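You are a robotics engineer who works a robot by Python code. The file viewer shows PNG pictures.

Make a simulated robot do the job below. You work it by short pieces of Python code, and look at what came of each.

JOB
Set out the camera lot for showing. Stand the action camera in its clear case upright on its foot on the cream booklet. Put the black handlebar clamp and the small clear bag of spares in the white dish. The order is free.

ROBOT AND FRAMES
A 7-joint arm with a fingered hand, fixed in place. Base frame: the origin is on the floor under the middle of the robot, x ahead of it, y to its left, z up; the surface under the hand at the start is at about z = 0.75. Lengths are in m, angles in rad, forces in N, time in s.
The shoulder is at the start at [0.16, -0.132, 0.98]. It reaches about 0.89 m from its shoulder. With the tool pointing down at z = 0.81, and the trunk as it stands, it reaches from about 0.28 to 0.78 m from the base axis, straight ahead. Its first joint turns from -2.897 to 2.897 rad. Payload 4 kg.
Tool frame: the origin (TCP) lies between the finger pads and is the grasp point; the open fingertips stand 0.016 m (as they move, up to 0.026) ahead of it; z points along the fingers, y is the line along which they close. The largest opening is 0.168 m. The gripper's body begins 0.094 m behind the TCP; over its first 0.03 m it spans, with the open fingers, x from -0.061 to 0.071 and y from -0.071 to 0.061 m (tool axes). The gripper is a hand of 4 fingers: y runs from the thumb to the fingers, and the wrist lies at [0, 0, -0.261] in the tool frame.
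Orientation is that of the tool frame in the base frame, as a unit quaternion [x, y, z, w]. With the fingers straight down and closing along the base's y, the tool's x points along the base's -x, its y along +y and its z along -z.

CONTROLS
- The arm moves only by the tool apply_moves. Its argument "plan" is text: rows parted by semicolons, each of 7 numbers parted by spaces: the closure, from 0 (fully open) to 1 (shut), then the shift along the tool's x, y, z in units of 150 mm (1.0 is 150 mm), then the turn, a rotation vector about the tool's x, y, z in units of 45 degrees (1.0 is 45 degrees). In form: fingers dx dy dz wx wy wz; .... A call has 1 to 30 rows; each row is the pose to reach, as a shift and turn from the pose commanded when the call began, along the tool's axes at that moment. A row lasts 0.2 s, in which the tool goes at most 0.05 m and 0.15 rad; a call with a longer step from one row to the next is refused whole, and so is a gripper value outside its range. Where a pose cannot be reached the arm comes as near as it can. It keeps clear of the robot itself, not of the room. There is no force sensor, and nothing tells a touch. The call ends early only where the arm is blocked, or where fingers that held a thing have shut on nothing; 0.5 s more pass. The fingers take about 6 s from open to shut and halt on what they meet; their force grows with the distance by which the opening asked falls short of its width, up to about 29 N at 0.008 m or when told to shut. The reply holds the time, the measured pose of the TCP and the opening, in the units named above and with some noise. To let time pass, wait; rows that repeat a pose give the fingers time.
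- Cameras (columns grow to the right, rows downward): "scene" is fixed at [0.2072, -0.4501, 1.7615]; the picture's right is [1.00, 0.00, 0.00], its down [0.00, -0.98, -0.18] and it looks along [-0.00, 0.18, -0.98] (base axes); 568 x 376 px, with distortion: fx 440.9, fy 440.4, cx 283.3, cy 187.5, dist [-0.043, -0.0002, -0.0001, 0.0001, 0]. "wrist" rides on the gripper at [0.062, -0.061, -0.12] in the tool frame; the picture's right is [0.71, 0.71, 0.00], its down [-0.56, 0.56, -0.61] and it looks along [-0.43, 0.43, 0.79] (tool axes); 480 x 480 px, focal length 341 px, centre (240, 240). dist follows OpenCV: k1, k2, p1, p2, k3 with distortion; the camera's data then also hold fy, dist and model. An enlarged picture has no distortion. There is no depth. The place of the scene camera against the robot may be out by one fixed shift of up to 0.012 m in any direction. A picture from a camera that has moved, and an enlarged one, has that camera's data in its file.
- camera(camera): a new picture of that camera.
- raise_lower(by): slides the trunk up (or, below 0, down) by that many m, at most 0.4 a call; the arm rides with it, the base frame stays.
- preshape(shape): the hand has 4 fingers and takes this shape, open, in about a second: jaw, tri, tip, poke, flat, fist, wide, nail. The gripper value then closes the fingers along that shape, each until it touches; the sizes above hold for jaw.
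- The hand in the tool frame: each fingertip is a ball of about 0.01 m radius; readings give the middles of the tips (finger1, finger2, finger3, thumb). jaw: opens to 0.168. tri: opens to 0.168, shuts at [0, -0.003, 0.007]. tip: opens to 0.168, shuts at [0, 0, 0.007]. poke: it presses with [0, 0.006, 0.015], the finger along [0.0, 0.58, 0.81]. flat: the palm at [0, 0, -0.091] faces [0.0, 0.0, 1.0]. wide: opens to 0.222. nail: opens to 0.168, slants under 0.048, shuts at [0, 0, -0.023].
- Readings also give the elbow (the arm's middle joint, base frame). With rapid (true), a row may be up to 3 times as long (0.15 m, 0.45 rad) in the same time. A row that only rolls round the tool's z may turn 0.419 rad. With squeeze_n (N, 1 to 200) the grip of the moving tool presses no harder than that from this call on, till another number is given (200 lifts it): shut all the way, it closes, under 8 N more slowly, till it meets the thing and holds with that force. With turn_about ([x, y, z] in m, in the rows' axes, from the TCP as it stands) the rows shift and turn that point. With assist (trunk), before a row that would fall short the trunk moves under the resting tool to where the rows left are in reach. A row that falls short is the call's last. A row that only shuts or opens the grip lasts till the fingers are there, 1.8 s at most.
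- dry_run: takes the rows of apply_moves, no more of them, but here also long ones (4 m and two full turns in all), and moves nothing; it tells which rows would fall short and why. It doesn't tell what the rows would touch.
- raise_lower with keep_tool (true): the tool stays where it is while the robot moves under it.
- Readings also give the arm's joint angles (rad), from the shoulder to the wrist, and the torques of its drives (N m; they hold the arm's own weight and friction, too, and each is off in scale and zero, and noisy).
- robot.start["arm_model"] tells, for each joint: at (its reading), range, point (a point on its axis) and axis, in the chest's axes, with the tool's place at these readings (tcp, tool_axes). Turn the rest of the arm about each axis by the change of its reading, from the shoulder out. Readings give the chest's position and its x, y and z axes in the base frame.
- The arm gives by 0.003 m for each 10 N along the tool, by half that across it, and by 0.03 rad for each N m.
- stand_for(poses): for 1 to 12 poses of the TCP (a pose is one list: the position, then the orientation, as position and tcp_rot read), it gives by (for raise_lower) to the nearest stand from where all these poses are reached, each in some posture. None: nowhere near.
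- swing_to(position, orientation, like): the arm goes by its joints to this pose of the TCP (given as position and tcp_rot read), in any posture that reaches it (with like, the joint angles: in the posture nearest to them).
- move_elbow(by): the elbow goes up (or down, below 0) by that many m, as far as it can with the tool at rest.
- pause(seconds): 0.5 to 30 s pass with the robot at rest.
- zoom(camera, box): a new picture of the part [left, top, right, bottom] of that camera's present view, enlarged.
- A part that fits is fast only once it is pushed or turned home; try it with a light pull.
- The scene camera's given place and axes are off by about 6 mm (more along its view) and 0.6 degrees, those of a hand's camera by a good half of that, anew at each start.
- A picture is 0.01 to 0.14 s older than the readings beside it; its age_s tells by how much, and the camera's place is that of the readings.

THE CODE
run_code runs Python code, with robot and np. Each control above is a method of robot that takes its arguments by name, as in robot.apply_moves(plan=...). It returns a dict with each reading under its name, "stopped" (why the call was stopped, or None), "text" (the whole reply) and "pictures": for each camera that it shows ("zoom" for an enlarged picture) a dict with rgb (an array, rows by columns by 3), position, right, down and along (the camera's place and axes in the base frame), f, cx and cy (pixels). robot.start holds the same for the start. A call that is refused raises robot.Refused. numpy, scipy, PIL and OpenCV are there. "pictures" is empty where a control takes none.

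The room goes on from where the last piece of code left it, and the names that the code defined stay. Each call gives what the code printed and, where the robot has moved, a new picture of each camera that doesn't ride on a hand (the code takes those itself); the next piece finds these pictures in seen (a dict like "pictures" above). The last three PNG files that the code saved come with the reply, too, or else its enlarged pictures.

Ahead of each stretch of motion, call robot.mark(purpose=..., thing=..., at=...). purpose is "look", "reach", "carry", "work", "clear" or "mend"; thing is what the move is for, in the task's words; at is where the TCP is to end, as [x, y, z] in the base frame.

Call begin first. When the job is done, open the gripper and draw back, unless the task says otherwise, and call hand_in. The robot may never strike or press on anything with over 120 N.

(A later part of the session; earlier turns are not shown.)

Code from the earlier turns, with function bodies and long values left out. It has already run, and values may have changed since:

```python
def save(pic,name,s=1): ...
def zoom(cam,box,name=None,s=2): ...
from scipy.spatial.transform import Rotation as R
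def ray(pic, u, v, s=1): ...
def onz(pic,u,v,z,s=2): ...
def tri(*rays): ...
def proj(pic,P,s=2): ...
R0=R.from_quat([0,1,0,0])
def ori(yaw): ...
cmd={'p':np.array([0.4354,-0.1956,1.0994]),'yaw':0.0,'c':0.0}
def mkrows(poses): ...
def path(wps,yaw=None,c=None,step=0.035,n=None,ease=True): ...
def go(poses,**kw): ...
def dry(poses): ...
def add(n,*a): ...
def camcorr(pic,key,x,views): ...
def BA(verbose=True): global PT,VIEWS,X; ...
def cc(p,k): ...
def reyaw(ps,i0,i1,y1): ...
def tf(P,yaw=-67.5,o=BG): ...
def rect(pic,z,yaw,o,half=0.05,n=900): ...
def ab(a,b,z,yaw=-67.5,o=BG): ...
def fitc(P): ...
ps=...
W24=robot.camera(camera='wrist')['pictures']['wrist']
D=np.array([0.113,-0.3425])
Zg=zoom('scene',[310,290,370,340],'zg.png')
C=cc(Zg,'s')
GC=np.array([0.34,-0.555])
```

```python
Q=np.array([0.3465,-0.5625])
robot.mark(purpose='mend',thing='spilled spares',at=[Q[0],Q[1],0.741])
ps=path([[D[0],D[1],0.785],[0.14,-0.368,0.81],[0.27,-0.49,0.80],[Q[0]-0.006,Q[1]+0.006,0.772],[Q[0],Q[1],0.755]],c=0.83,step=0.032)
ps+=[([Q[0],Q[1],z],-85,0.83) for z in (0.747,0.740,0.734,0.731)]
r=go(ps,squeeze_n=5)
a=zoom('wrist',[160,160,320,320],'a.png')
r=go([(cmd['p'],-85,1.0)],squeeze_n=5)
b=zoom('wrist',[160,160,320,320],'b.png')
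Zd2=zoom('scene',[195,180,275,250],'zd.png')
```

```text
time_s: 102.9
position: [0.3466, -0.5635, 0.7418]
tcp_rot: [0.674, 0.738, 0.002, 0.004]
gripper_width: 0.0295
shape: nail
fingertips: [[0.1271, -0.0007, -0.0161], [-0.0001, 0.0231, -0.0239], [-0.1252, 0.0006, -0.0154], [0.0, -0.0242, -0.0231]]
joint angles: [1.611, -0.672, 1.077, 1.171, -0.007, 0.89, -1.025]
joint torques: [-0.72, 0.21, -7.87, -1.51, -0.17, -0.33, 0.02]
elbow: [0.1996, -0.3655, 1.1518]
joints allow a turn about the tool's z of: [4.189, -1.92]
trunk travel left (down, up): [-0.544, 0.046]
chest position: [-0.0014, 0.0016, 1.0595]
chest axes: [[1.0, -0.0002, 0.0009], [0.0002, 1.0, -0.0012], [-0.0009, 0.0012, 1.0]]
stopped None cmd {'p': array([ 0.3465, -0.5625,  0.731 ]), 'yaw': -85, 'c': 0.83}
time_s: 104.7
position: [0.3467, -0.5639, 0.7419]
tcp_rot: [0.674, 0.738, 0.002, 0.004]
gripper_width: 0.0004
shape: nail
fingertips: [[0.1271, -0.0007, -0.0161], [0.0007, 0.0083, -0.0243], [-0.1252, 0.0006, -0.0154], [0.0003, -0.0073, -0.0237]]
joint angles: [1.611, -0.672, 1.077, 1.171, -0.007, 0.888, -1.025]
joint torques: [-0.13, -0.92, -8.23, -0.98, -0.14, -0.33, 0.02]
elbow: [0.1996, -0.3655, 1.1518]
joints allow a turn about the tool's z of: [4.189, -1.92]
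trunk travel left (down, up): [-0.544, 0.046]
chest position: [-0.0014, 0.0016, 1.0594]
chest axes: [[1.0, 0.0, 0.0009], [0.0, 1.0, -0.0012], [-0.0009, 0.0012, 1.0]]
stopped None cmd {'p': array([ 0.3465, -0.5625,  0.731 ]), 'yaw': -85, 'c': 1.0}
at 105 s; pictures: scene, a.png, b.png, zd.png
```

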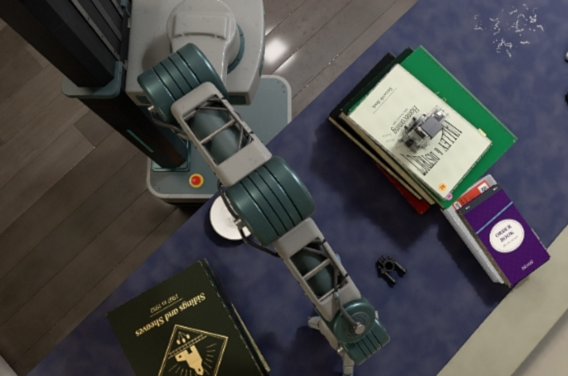

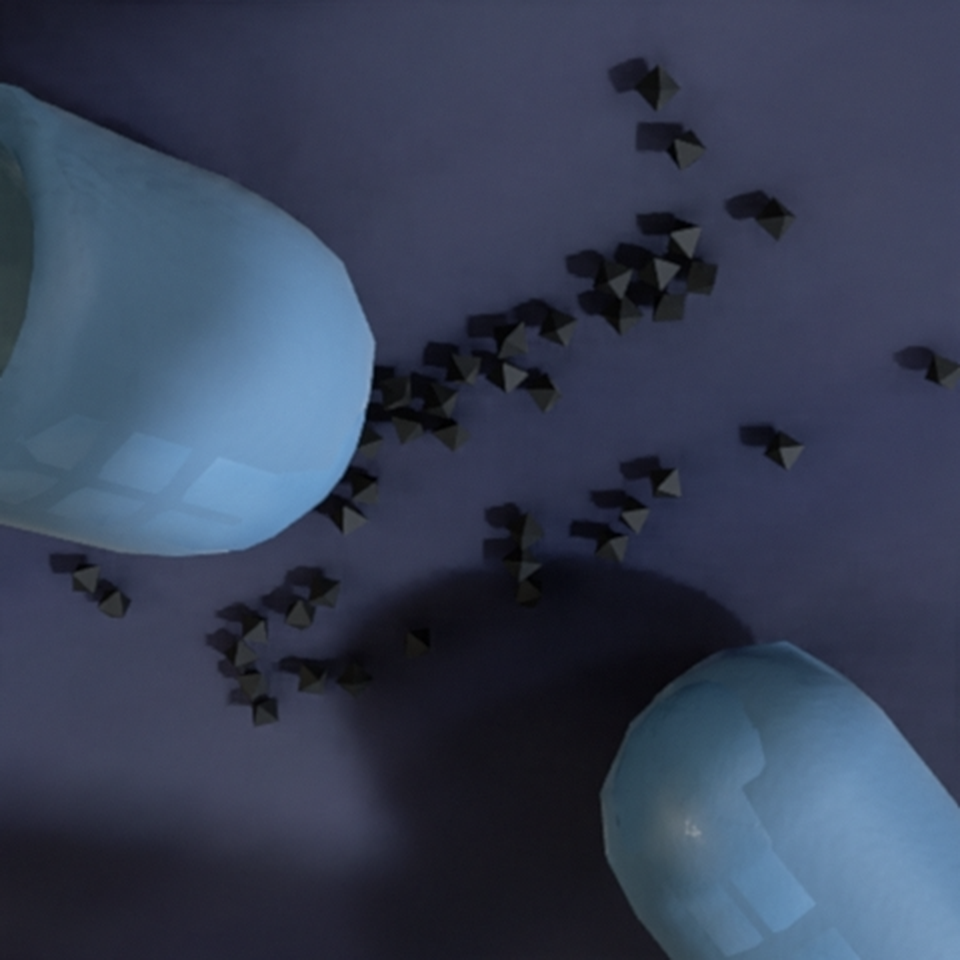

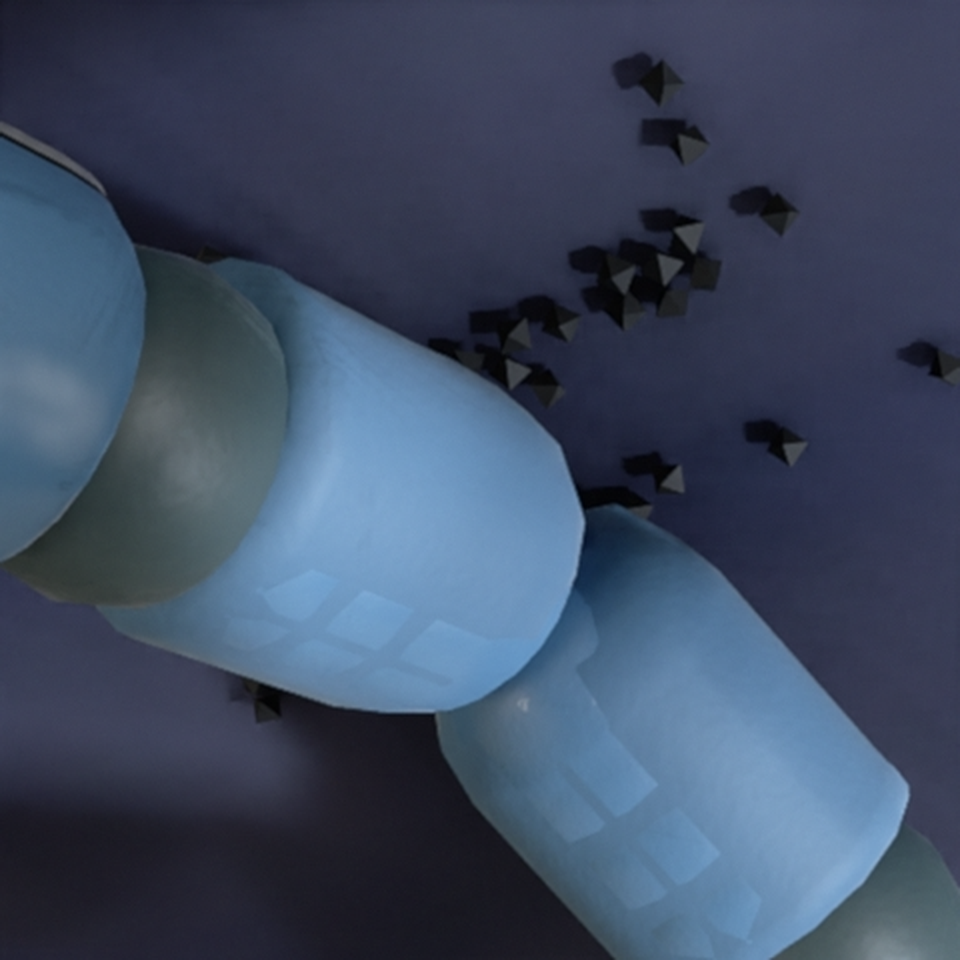

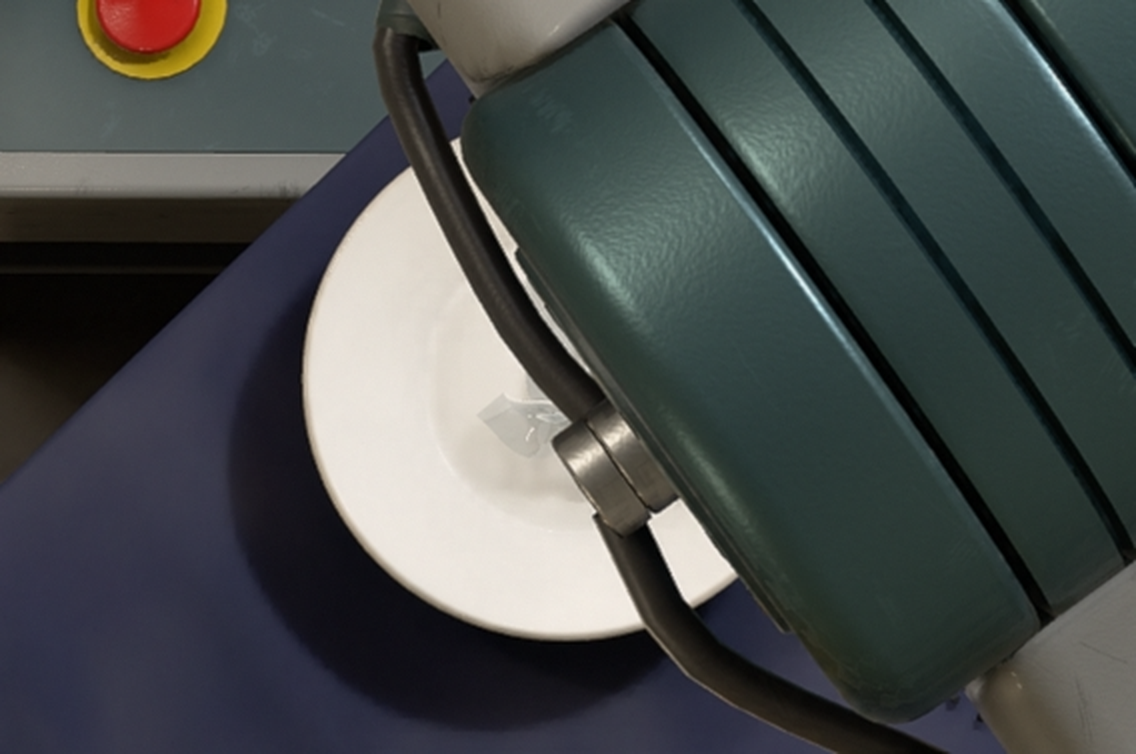

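```python
r=go([([Q[0],Q[1],z],-85,1.0) for z in (0.739,0.747,0.755,0.765,0.778,0.79,0.80)],squeeze_n=5)
Wg=zoom('wrist',[170,90,330,250],'b.png')
save(rect(cc(Wg,'wx'),0.752,-90,GC),'rect.png')
```

```text
time_s: 106.5
position: [0.3452, -0.5629, 0.8005]
tcp_rot: [0.674, 0.738, 0.001, 0.001]
gripper_width: 0.0004
shape: nail
fingertips: [[0.1111, -0.0004, -0.0038], [-0.0005, 0.0091, -0.0241], [-0.1172, -0.0007, -0.0075], [0.0004, -0.0079, -0.0237]]
joint angles: [1.609, -0.67, 0.934, 1.211, -0.005, 0.995, -1.025]
joint torques: [-0.13, 0.53, -16.7, -5.87, -0.08, 0.1, -0.02]
elbow: [0.1912, -0.3526, 1.1841]
joints allow a turn about the tool's z of: [4.189, -1.92]
trunk travel left (down, up): [-0.544, 0.046]
chest position: [0.0003, 0.0007, 1.0596]
chest axes: [[1.0, 0.0, 0.0001], [0.0, 1.0, 0.0002], [-0.0001, -0.0002, 1.0]]
stopped None cmd {'p': array([ 0.3465, -0.5625,  0.8   ]), 'yaw': -85, 'c': 1.0}
at 107 s; pictures: scene, b.png, rect.png
```

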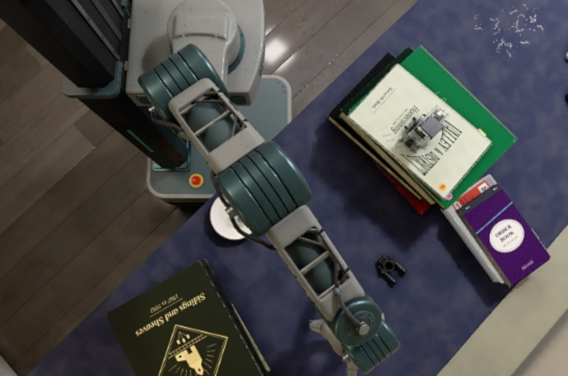

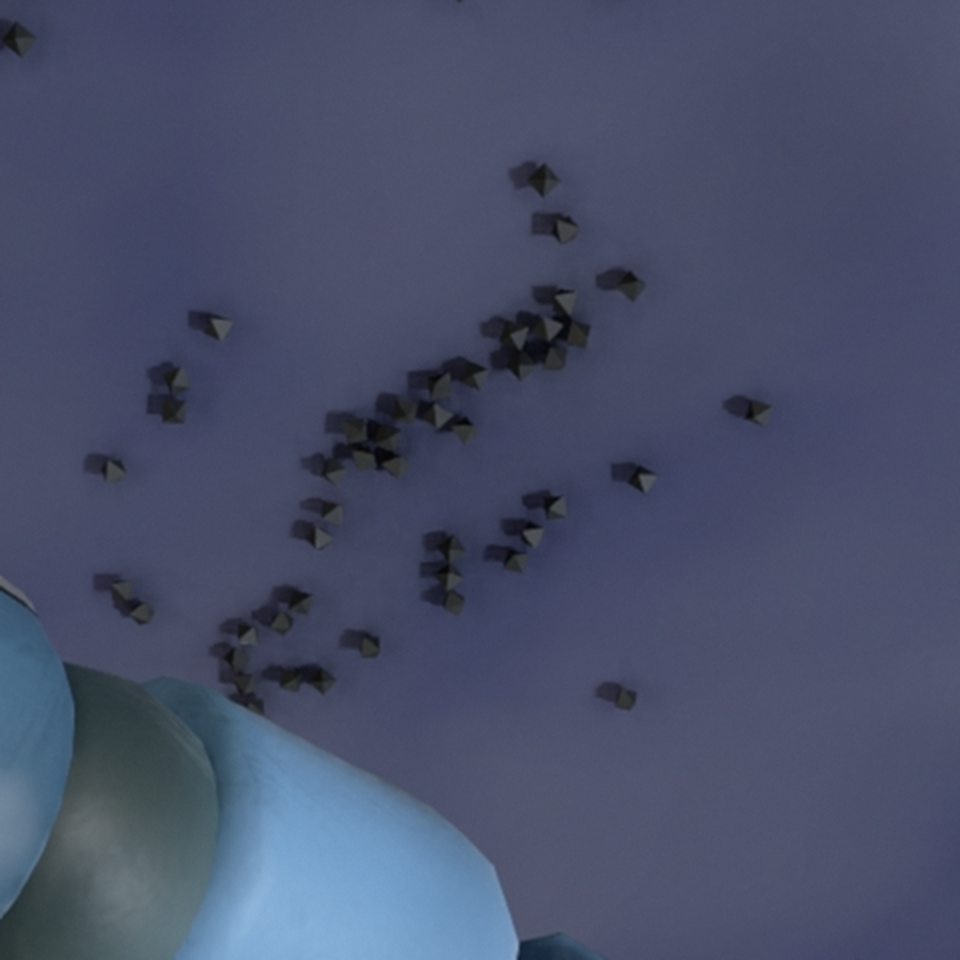

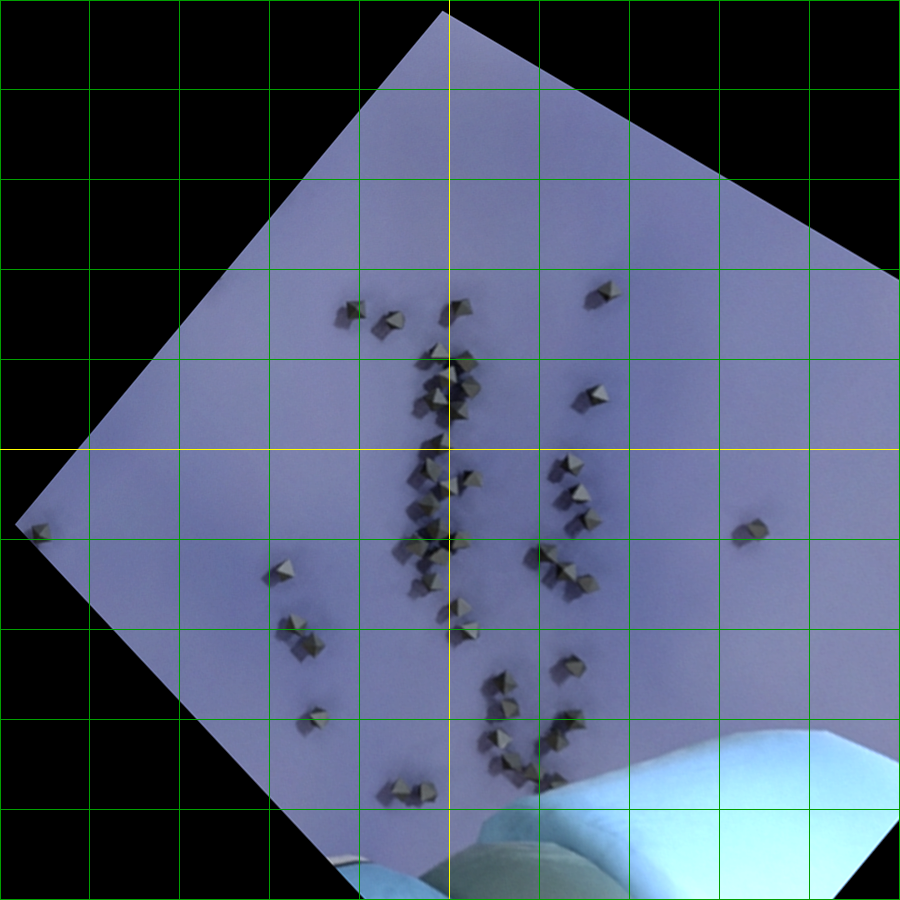

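```python
K=np.array([0.4528,-0.4527])
robot.mark(purpose='reach',thing='black handlebar clamp',at=[K[0],K[1],0.769])
print(robot.preshape(shape='tip')['text']); cmd['c']=0.0
ps=path([[0.40,-0.508,0.815],[K[0]-0.006,K[1]-0.006,0.81],[K[0],K[1],0.795]],yaw=-45.5,c=0.5,n=14)
r=go(ps,squeeze_n=12)
Wk=zoom('wrist',[130,80,350,300],'b.png')
save(rect(cc(Wk,'wx'),0.765,-45.5,K),'rect.png')
Zd2=zoom('scene',[195,180,275,250],'zd.png')
```

```text
time_s: 107.4
position: [0.3455, -0.5628, 0.8002]
tcp_rot: [0.674, 0.738, 0.002, 0.0]
gripper_width: 0.1665
shape: tip
fingertips: [[0.123, 0.0, -0.0118], [0.0001, 0.0891, 0.0084], [-0.1232, 0.0002, -0.0118], [-0.0006, -0.0916, 0.0079]]
joint angles: [1.607, -0.668, 0.935, 1.211, -0.005, 0.995, -1.025]
joint torques: [0.4, 0.17, -17.06, -5.58, 0.05, 0.0, 0.03]
elbow: [0.1925, -0.3537, 1.1861]
trunk travel left (down, up): [-0.544, 0.046]
chest position: [0.0004, 0.0007, 1.0596]
chest axes: [[1.0, 0.0, 0.0], [0.0, 1.0, 0.0002], [0.0, -0.0002, 1.0]]
time_s: 110.8
position: [0.4527, -0.4526, 0.7962]
tcp_rot: [0.385, 0.923, 0.001, -0.002]
gripper_width: 0.0788
shape: tip
fingertips: [[0.1219, 0.0, -0.0107], [0.0003, 0.048, 0.0065], [-0.1231, 0.0, -0.0113], [-0.0001, -0.0484, 0.0058]]
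joint angles: [1.532, -0.894, 0.899, 1.29, 0.002, 0.956, -1.417]
joint torques: [0.76, 0.15, -16.9, -5.28, -0.04, -0.05, 0.04]
elbow: [0.2477, -0.3047, 1.1935]
joints allow a turn about the tool's z of: [4.538, -1.571]
trunk travel left (down, up): [-0.544, 0.046]
chest position: [0.0004, 0.0008, 1.0592]
chest axes: [[1.0, 0.0, 0.0], [0.0, 1.0, 0.0001], [0.0, -0.0001, 1.0]]
stopped None cmd {'p': array([ 0.4528, -0.4527,  0.795 ]), 'yaw': np.float64(-45.5), 'c': 0.5}
at 111 s; pictures: scene, b.png, rect.png, zd.png
```

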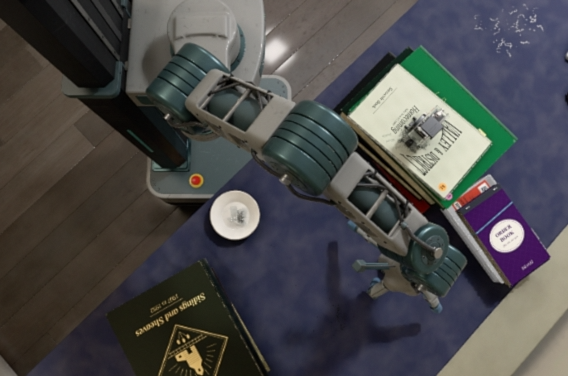

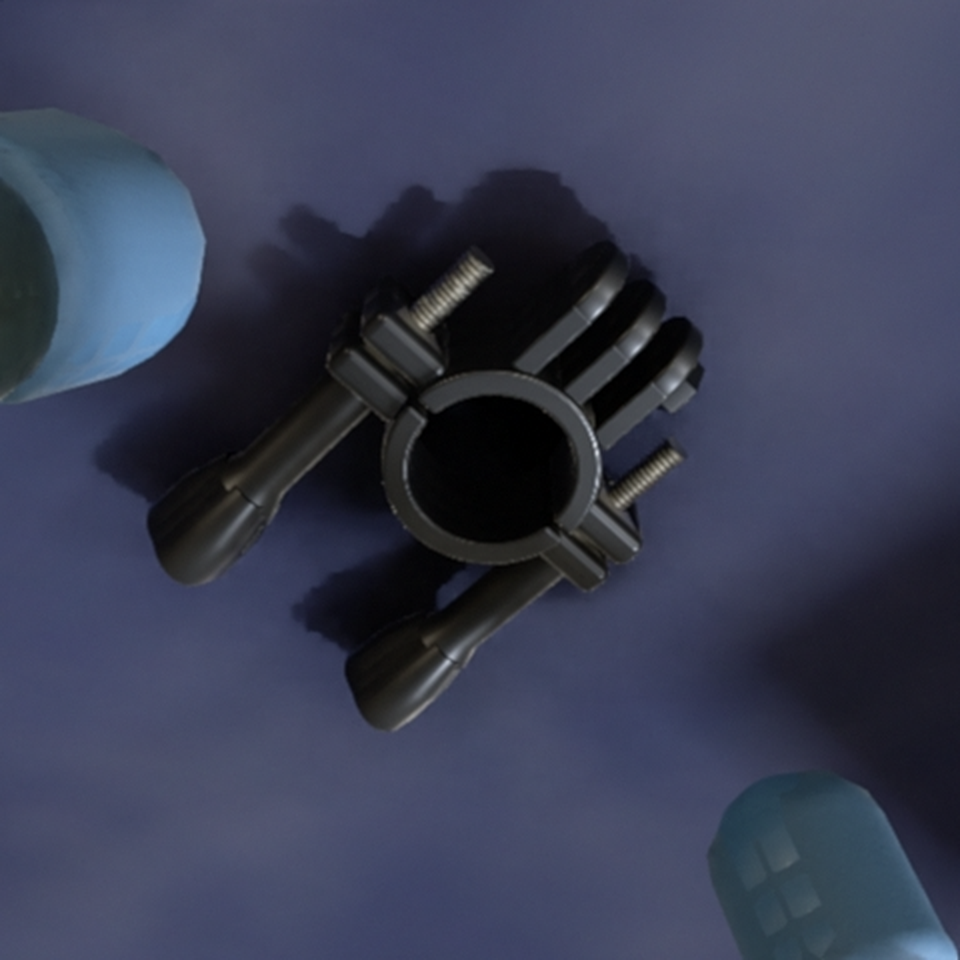

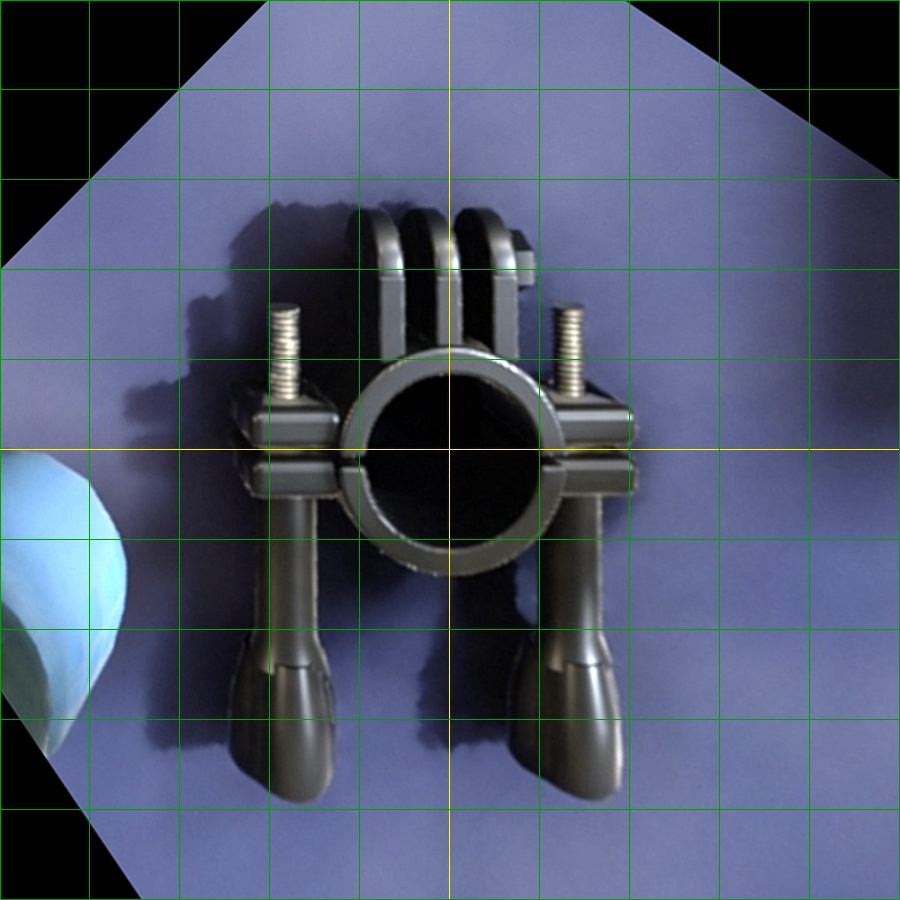

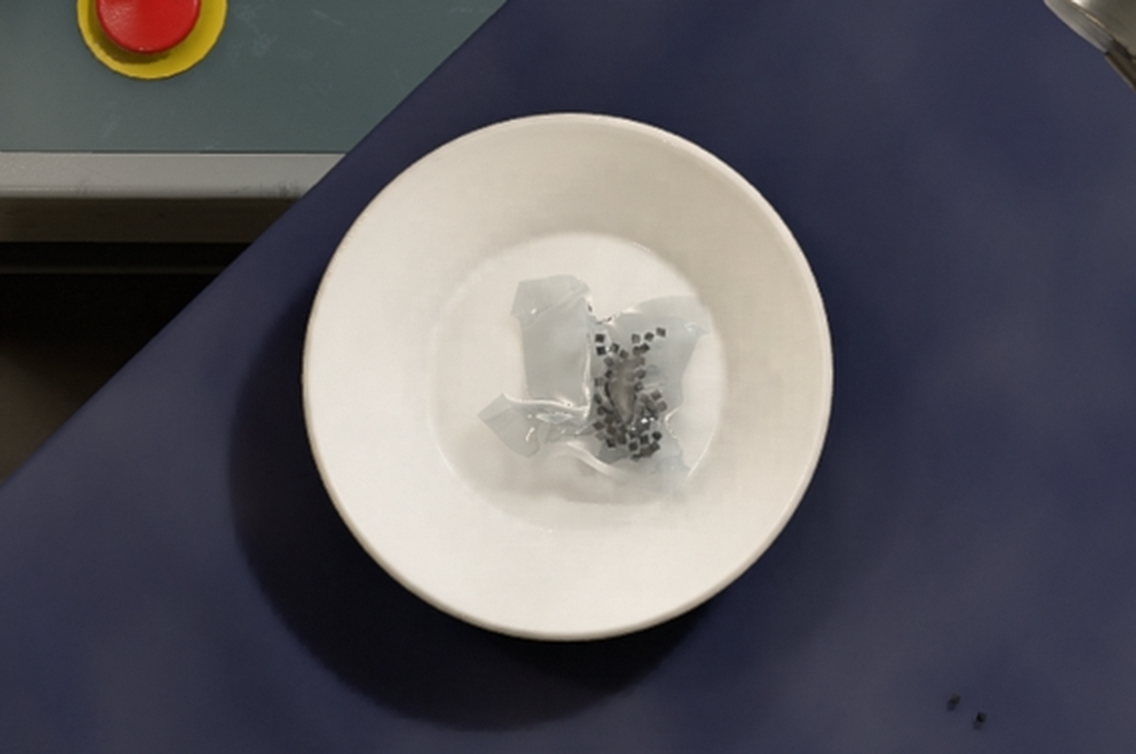

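```python
K2=ab(-0.5,-0.5,0,yaw=-45.5,o=K)[:2]
ps=[([K2[0],K2[1],z],-45.5,c) for z,c in ((0.787,0.55),(0.778,0.58),(0.771,0.61),(0.768,0.63))]+[([K2[0],K2[1],0.768],-45.5,1.0)]
r=go(ps,squeeze_n=12)
Wk2=zoom('wrist',[130,100,350,320],'b.png')
P=D+0.019*np.array([np.cos(np.radians(120)),np.sin(np.radians(120))]); print(P)
ps=path([[K2[0],K2[1],0.785],[0.425,-0.443,0.82],[0.28,-0.39,0.832],[0.135,-0.338,0.825],[P[0],P[1],0.803]],step=0.03)
ps=reyaw(ps,1,len(ps)-2,-58)
d=dry(ps+[([P[0],P[1],0.785],-58,1.0),([P[0],P[1],0.83],-58,1.0)])
```

```text
time_s: 113.6
position: [0.4524, -0.4531, 0.7696]
tcp_rot: [0.387, 0.922, 0.0, -0.001]
gripper_width: 0.0409
shape: tip
fingertips: [[0.1118, -0.0005, -0.0031], [-0.0003, 0.0282, 0.0062], [-0.112, 0.0, -0.0033], [0.0, -0.0283, 0.0059]]
joint angles: [1.524, -0.881, 0.956, 1.292, 0.0, 0.899, -1.421]
joint torques: [0.34, 0.21, -16.94, -5.34, 0.06, 0.01, 0.01]
elbow: [0.2534, -0.3053, 1.1795]
joints allow a turn about the tool's z of: [4.538, -1.571]
trunk travel left (down, up): [-0.544, 0.046]
chest position: [0.0004, 0.0007, 1.0592]
chest axes: [[1.0, 0.0, 0.0], [0.0, 1.0, 0.0001], [0.0, -0.0001, 1.0]]
stopped None cmd {'p': array([ 0.4528, -0.4534,  0.768 ]), 'yaw': -45.5, 'c': 1.0}
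[ 0.1035 -0.326 ]
every row is in reach
fingertips at the last pose, as now bent (base frame): [[0.043, -0.231, 0.835], [0.126, -0.312, 0.826], [0.162, -0.421, 0.835], [0.079, -0.341, 0.826]]
at 114 s; pictures: scene, b.png
```

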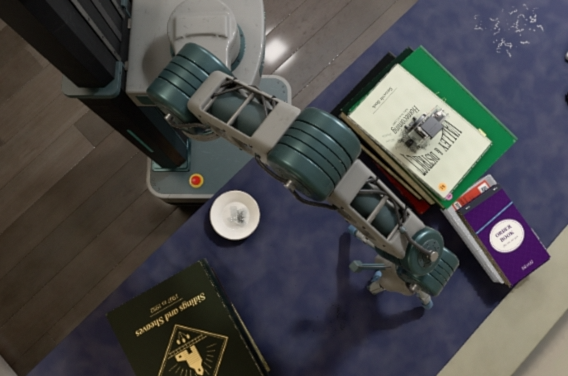

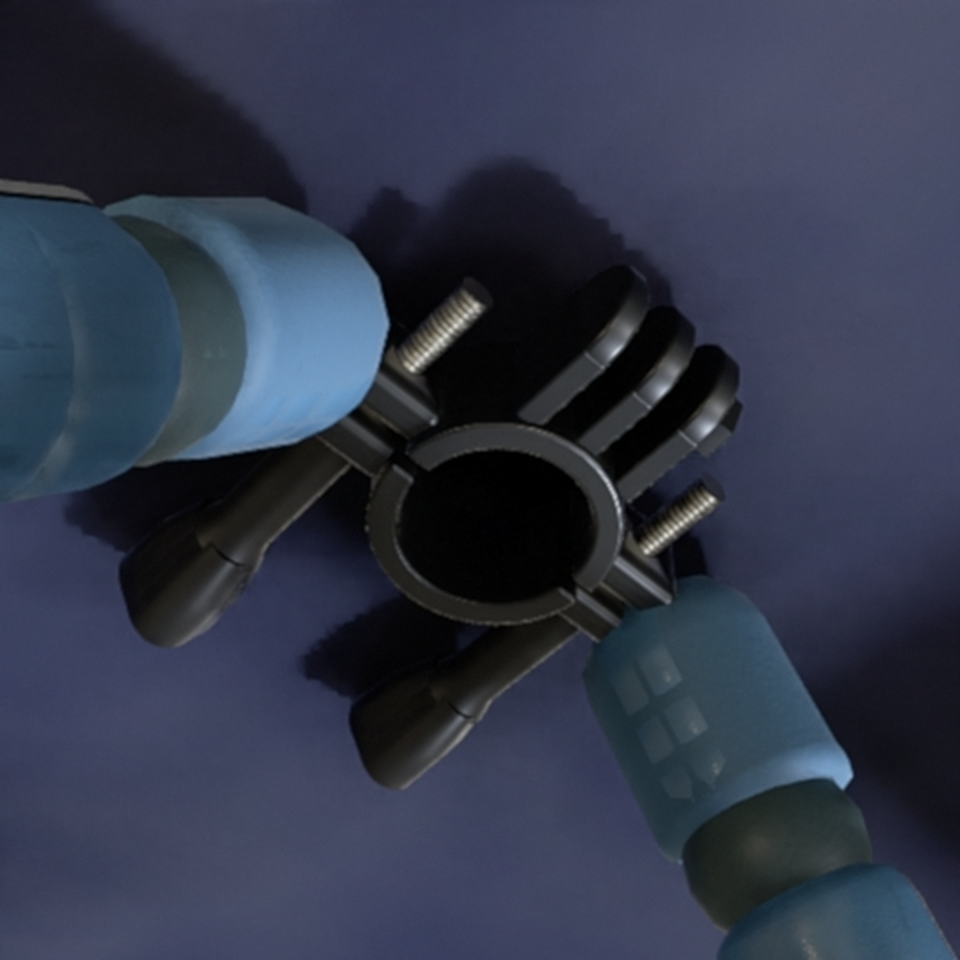

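```python
robot.mark(purpose='carry',thing='black handlebar clamp',at=[P[0],P[1],0.785])
r=go(ps,squeeze_n=12)
Wk3=zoom('wrist',[90,50,390,350],'b.png')
save(rect(cc(Wk3,'wx'),0.762,-58,P,half=0.07),'rect.png')
```

```text
time_s: 117.4
position: [0.1415, -0.3404, 0.827]
tcp_rot: [0.475, 0.88, 0.001, 0.001]
gripper_width: 0.0409
shape: tip
fingertips: [[0.0982, -0.0001, 0.005], [-0.0003, 0.0282, 0.0062], [-0.0975, 0.0005, 0.0055], [0.0, -0.0283, 0.0059]]
joint angles: [2.239, -1.382, 0.218, 2.34, -0.003, 0.583, -1.435]
joint torques: [0.25, 0.26, -8.63, -4.2, 0.05, 0.0, 0.0]
elbow: [0.0146, -0.198, 1.3076]
joints allow a turn about the tool's z of: [4.538, -0.349]
trunk travel left (down, up): [-0.543, 0.047]
chest position: [-0.0004, 0.0008, 1.0581]
chest axes: [[1.0, 0.0001, 0.0006], [-0.0001, 1.0, -0.0002], [-0.0006, 0.0002, 1.0]]
stopped in row 17: the arm was blocked (arm near the robot's body); the commanded pose is now the measured one
stopped stopped in row 17: the arm was blocked (arm near the robot's body); the commanded pose is now the measured one cmd {'p': array([ 0.1035, -0.326 ,  0.803 ]), 'yaw': np.float64(-58.0), 'c': 1.0}
at 117 s; pictures: scene, b.png, rect.png
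```

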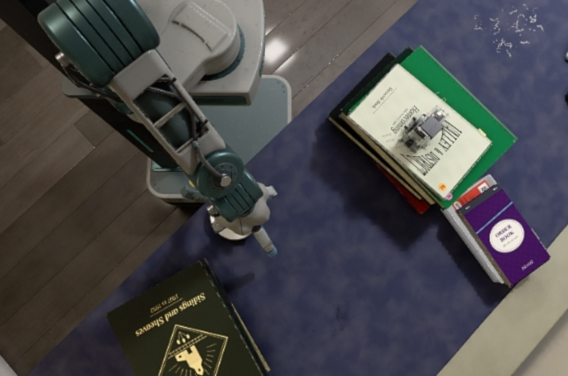

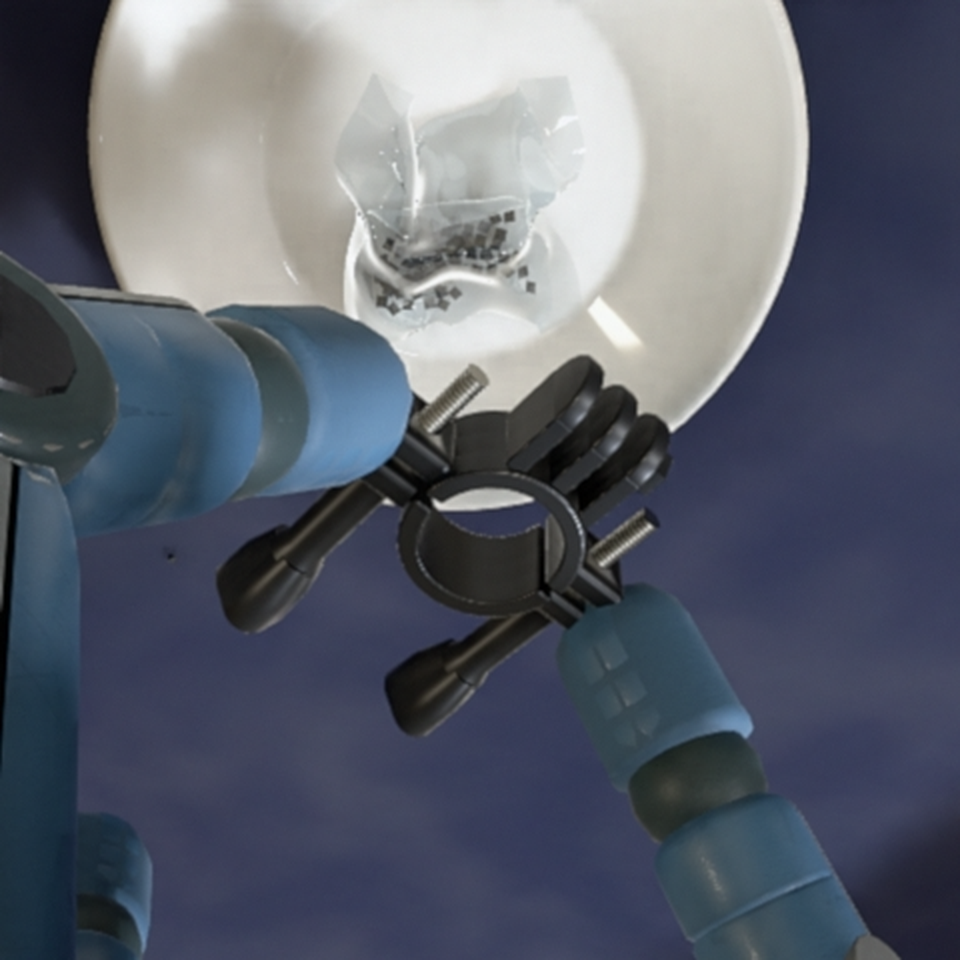

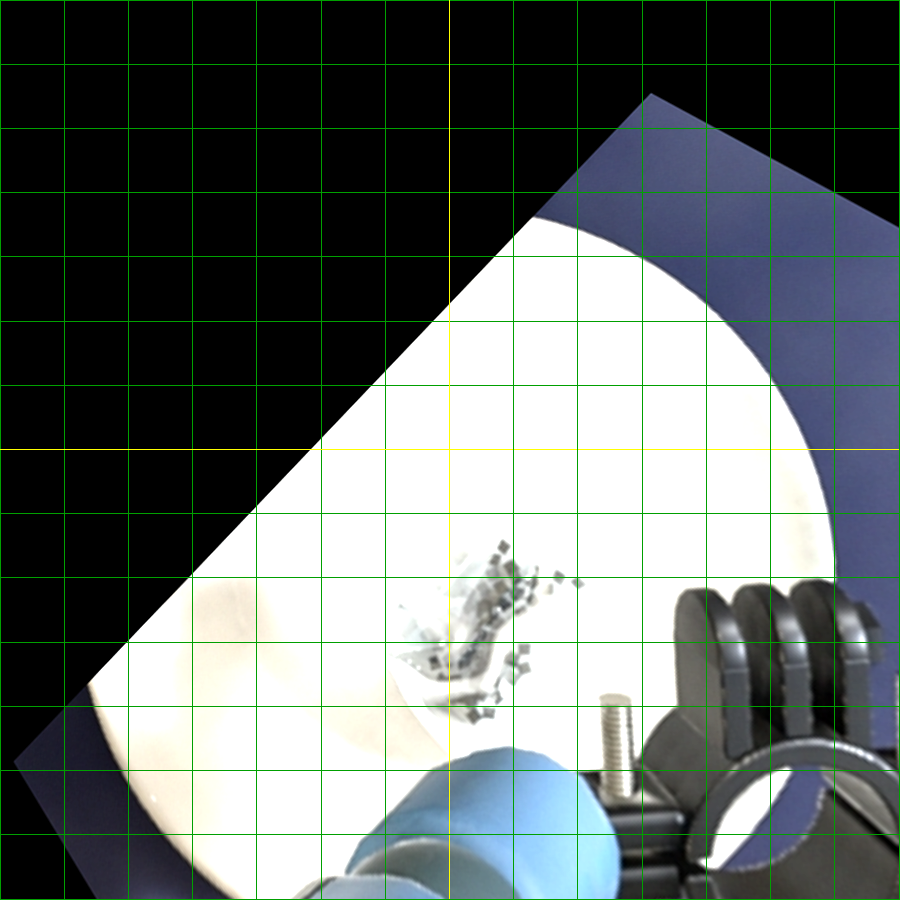

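```python
def sync(r):
    cmd['p']=np.array(r['position'],float)
    cmd['yaw']=float((R.from_quat(r['tcp_rot'])*R0.inv()).as_euler('zyx',degrees=True)[0])
sync(r); print(cmd)
P=np.array([0.1165,-0.3245])
ps=path([[0.124,-0.329,0.815],[P[0],P[1],0.802]],yaw=-80,n=6)
d=dry(ps+[([P[0],P[1],0.785],-80,1.0)])
if 'every row is in reach' in d['text']:
    robot.mark(purpose='carry',thing='black handlebar clamp',at=[P[0],P[1],0.785])
    r=go(ps,squeeze_n=12)
    if r['stopped']: sync(r)
    Wk3=zoom('wrist',[90,50,390,350],'b.png')
```

```text
{'p': array([ 0.1415, -0.3404,  0.827 ]), 'yaw': -56.717864010316255, 'c': 1.0}
every row is in reach
fingertips at the last pose, as now bent (base frame): [[0.1, -0.229, 0.78], [0.144, -0.32, 0.779], [0.134, -0.422, 0.78], [0.089, -0.33, 0.779]]
time_s: 119.1
position: [0.1178, -0.3244, 0.8022]
tcp_rot: [0.642, 0.767, 0.001, 0.001]
gripper_width: 0.0409
shape: tip
fingertips: [[0.0982, -0.0001, 0.005], [-0.0003, 0.0282, 0.0062], [-0.0975, 0.0005, 0.0055], [0.0, -0.0283, 0.0059]]
joint angles: [2.253, -1.374, 0.236, 2.454, -0.002, 0.449, -1.054]
joint torques: [0.44, 0.49, -7.93, -3.44, 0.02, -0.07, -0.03]
elbow: [0.0191, -0.2038, 1.3074]
joints allow a turn about the tool's z of: [4.014, 0.0]
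trunk travel left (down, up): [-0.543, 0.047]
chest position: [0.0001, 0.0005, 1.0581]
chest axes: [[1.0, 0.0, 0.0001], [0.0, 1.0, 0.0001], [-0.0001, -0.0001, 1.0]]
stopped None cmd {'p': array([ 0.1165, -0.3245,  0.802 ]), 'yaw': np.float64(-80.0), 'c': 1.0}
at 119 s; pictures: scene, b.png
```

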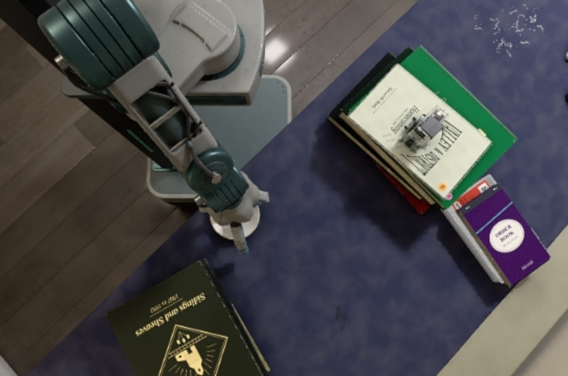

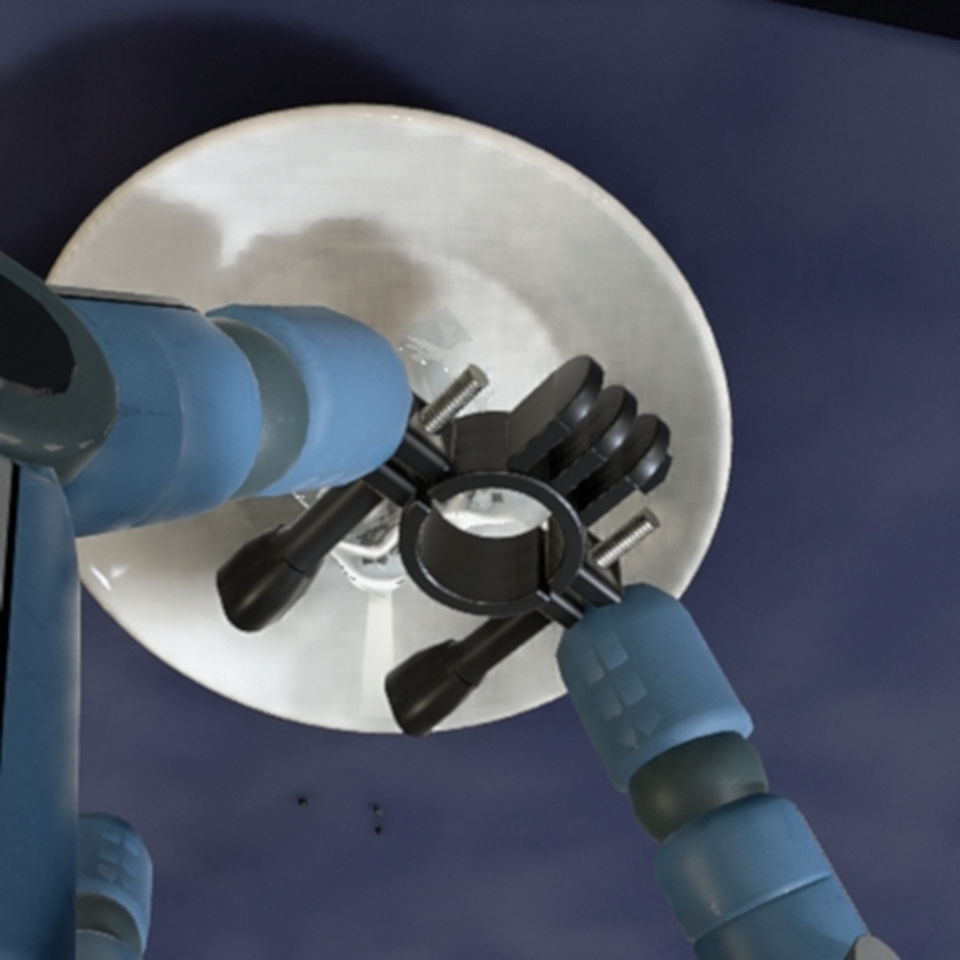

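```python
P=np.array([0.116,-0.3255])
r=go([([P[0],P[1],z],-80,1.0) for z in (0.797,0.792,0.788,0.7855)],squeeze_n=12)
if r['stopped']: sync(r)
Wk4=zoom('wrist',[90,50,390,350],'b.png')
```

```text
time_s: 120.2
position: [0.1162, -0.3271, 0.7868]
tcp_rot: [0.642, 0.767, 0.001, 0.001]
gripper_width: 0.0414
shape: tip
fingertips: [[0.0973, -0.0003, 0.0048], [-0.0003, 0.0282, 0.0062], [-0.0975, 0.0005, 0.0055], [0.0, -0.0283, 0.0059]]
joint angles: [2.248, -1.356, 0.304, 2.452, -0.002, 0.382, -1.066]
joint torques: [0.1, 0.36, -8.67, -3.25, 0.09, -0.04, -0.02]
elbow: [0.0227, -0.219, 1.2997]
joints allow a turn about the tool's z of: [4.014, 0.0]
trunk travel left (down, up): [-0.543, 0.047]
chest position: [-0.0012, -0.0001, 1.0587]
chest axes: [[1.0, 0.0, 0.0], [0.0, 1.0, 0.0002], [0.0, -0.0002, 1.0]]
stopped None cmd {'p': array([ 0.116 , -0.3255,  0.7855]), 'yaw': -80, 'c': 1.0}
at 121 s; pictures: scene, b.png
```

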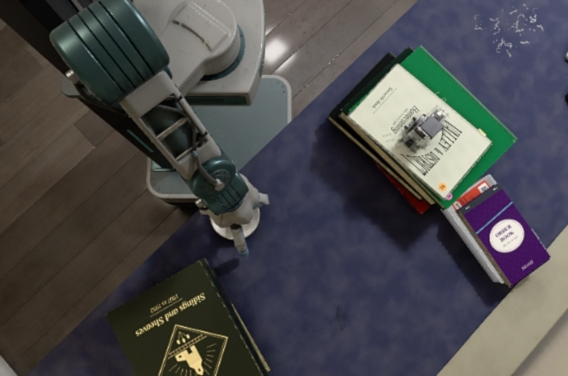

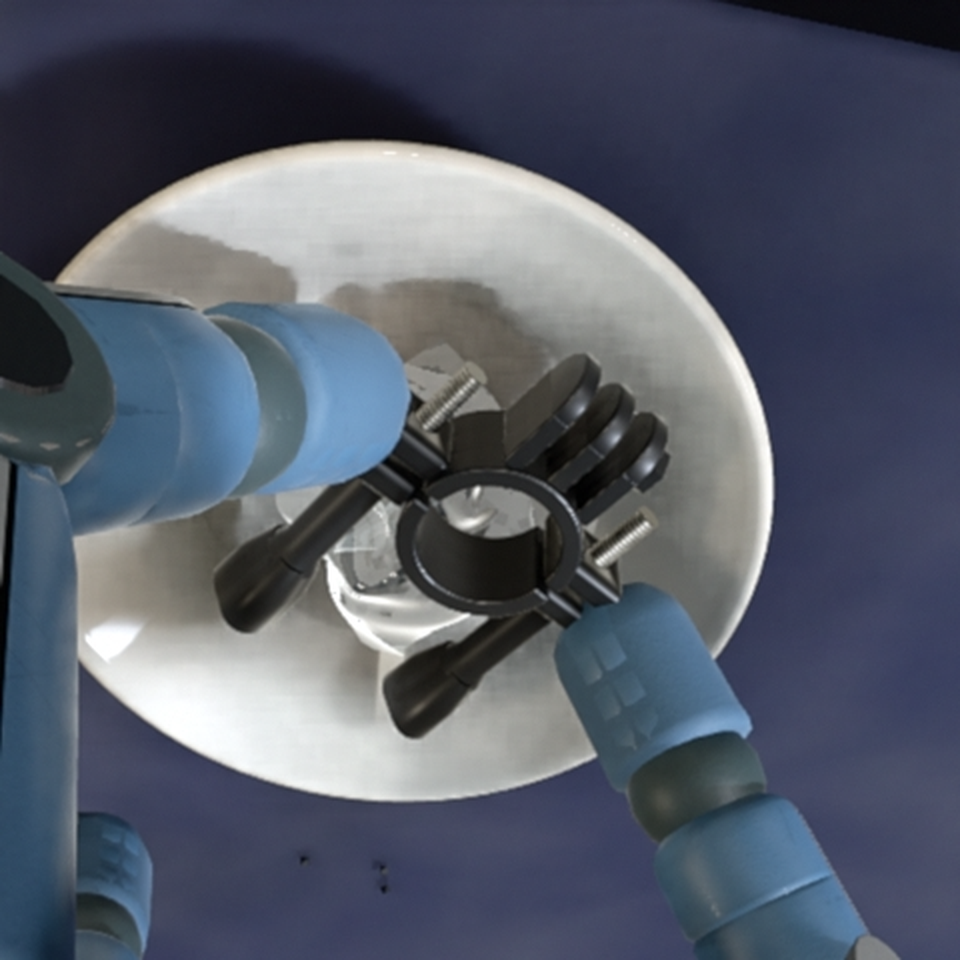

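```python
robot.mark(purpose='clear',thing='black handlebar clamp',at=[0.33,-0.42,0.95])
r=go([([P[0],P[1],0.784],-80,1.0),([P[0],P[1],0.784],-80,0.69)],squeeze_n=12)
if r['stopped']: sync(r)
Wk5=zoom('wrist',[90,50,390,350],'b.png')
```

```text
time_s: 122.3
position: [0.1157, -0.3274, 0.7863]
tcp_rot: [0.642, 0.767, 0.001, 0.001]
gripper_width: 0.0508
shape: tip
fingertips: [[0.0973, -0.0003, 0.0048], [-0.0001, 0.0321, 0.0048], [-0.0975, 0.0005, 0.0055], [0.0003, -0.0327, 0.0058]]
joint angles: [2.248, -1.356, 0.305, 2.452, -0.002, 0.38, -1.07]
joint torques: [0.26, -0.05, -8.27, -3.15, -0.31, -0.07, -0.01]
elbow: [0.0261, -0.2203, 1.299]
joints allow a turn about the tool's z of: [4.014, 0.0]
trunk travel left (down, up): [-0.543, 0.047]
chest position: [-0.0014, -0.0, 1.0587]
chest axes: [[1.0, -0.0001, 0.0002], [0.0001, 1.0, 0.0001], [-0.0002, -0.0001, 1.0]]
stopped None cmd {'p': array([ 0.116 , -0.3255,  0.784 ]), 'yaw': -80, 'c': 0.69}
at 123 s; pictures: scene, b.png
```

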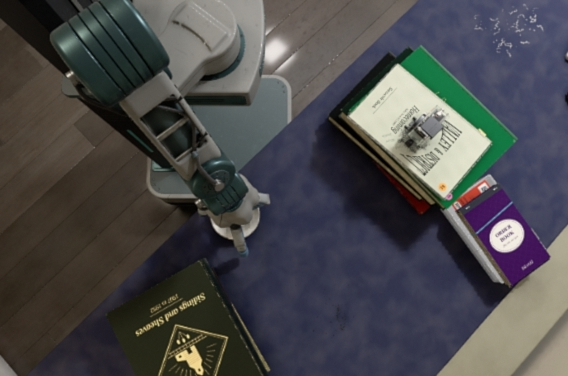

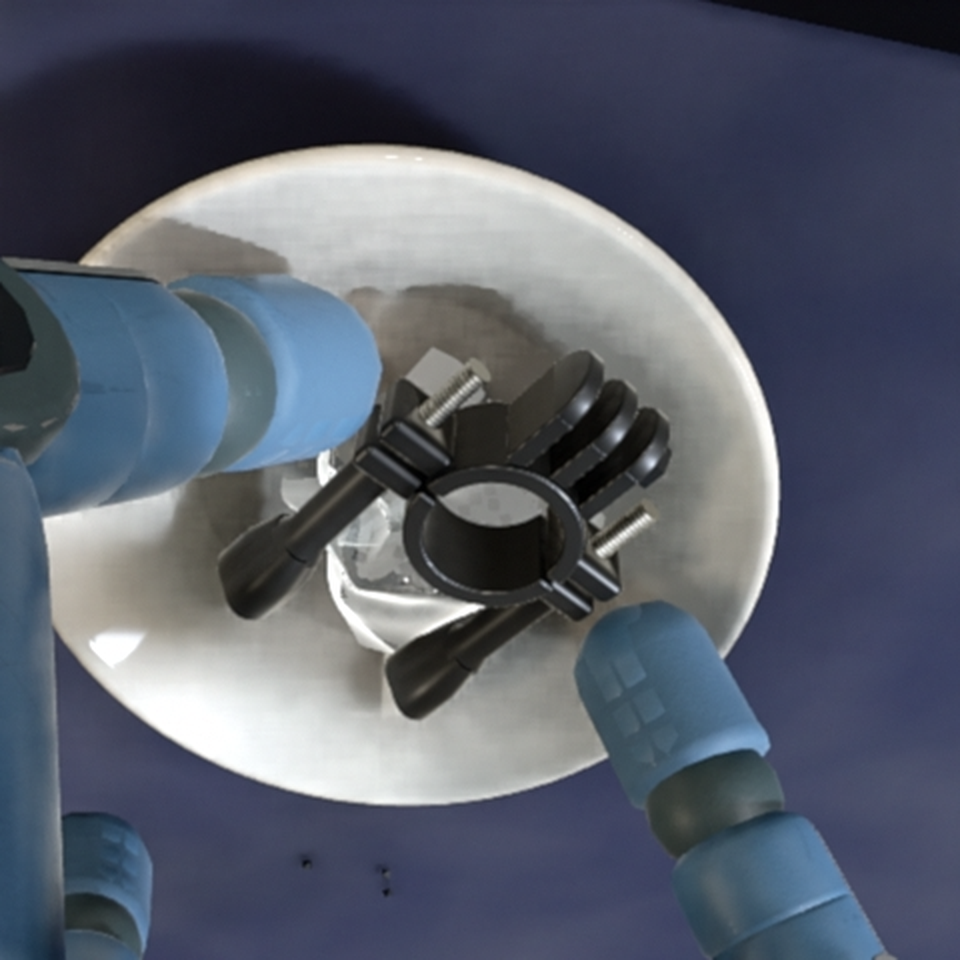

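```python
ps=path([[0.117,-0.327,0.81],[0.15,-0.345,0.855],[0.33,-0.42,0.95]],n=18)
n=len(ps); ps=[(p,y,0.69 if i<2 else 0.69*(1-(i-1)/(n-2))) for i,(p,y,c) in enumerate(ps)]
d=dry(ps)
r=go(ps,squeeze_n=200)
if r['stopped']: sync(r)
Zd3=zoom('scene',[195,180,275,250],'zd.png')
Zs=zoom('scene',[320,40,540,220],'zs.png')
Zg=zoom('scene',[240,215,440,370],'zg.png')
```

```text
every row is in reach
fingertips at the last pose, as now bent (base frame): [[0.313, -0.325, 0.946], [0.362, -0.415, 0.945], [0.347, -0.517, 0.946], [0.297, -0.427, 0.945]]
time_s: 127.2
position: [0.3304, -0.4219, 0.9497]
tcp_rot: [0.642, 0.767, 0.0, 0.0]
gripper_width: 0.1669
shape: tip
fingertips: [[0.125, -0.0001, -0.0125], [0.0004, 0.0923, 0.0071], [-0.1241, 0.0004, -0.0122], [0.0003, -0.0939, 0.0058]]
joint angles: [1.78, -1.075, 0.347, 1.637, -0.003, 1.155, -0.878]
joint torques: [0.65, 0.1, -12.34, -5.61, 0.08, -0.07, -0.02]
elbow: [0.117, -0.2428, 1.293]
joints allow a turn about the tool's z of: [4.014, -2.094]
trunk travel left (down, up): [-0.543, 0.047]
chest position: [-0.0012, -0.0001, 1.059]
chest axes: [[1.0, 0.0, 0.0], [0.0, 1.0, 0.0001], [0.0, -0.0001, 1.0]]
stopped None cmd {'p': array([ 0.33, -0.42,  0.95]), 'yaw': np.float64(-80.0), 'c': 0.0}
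at 127 s; pictures: scene, zd.png, zs.png, zg.png
```

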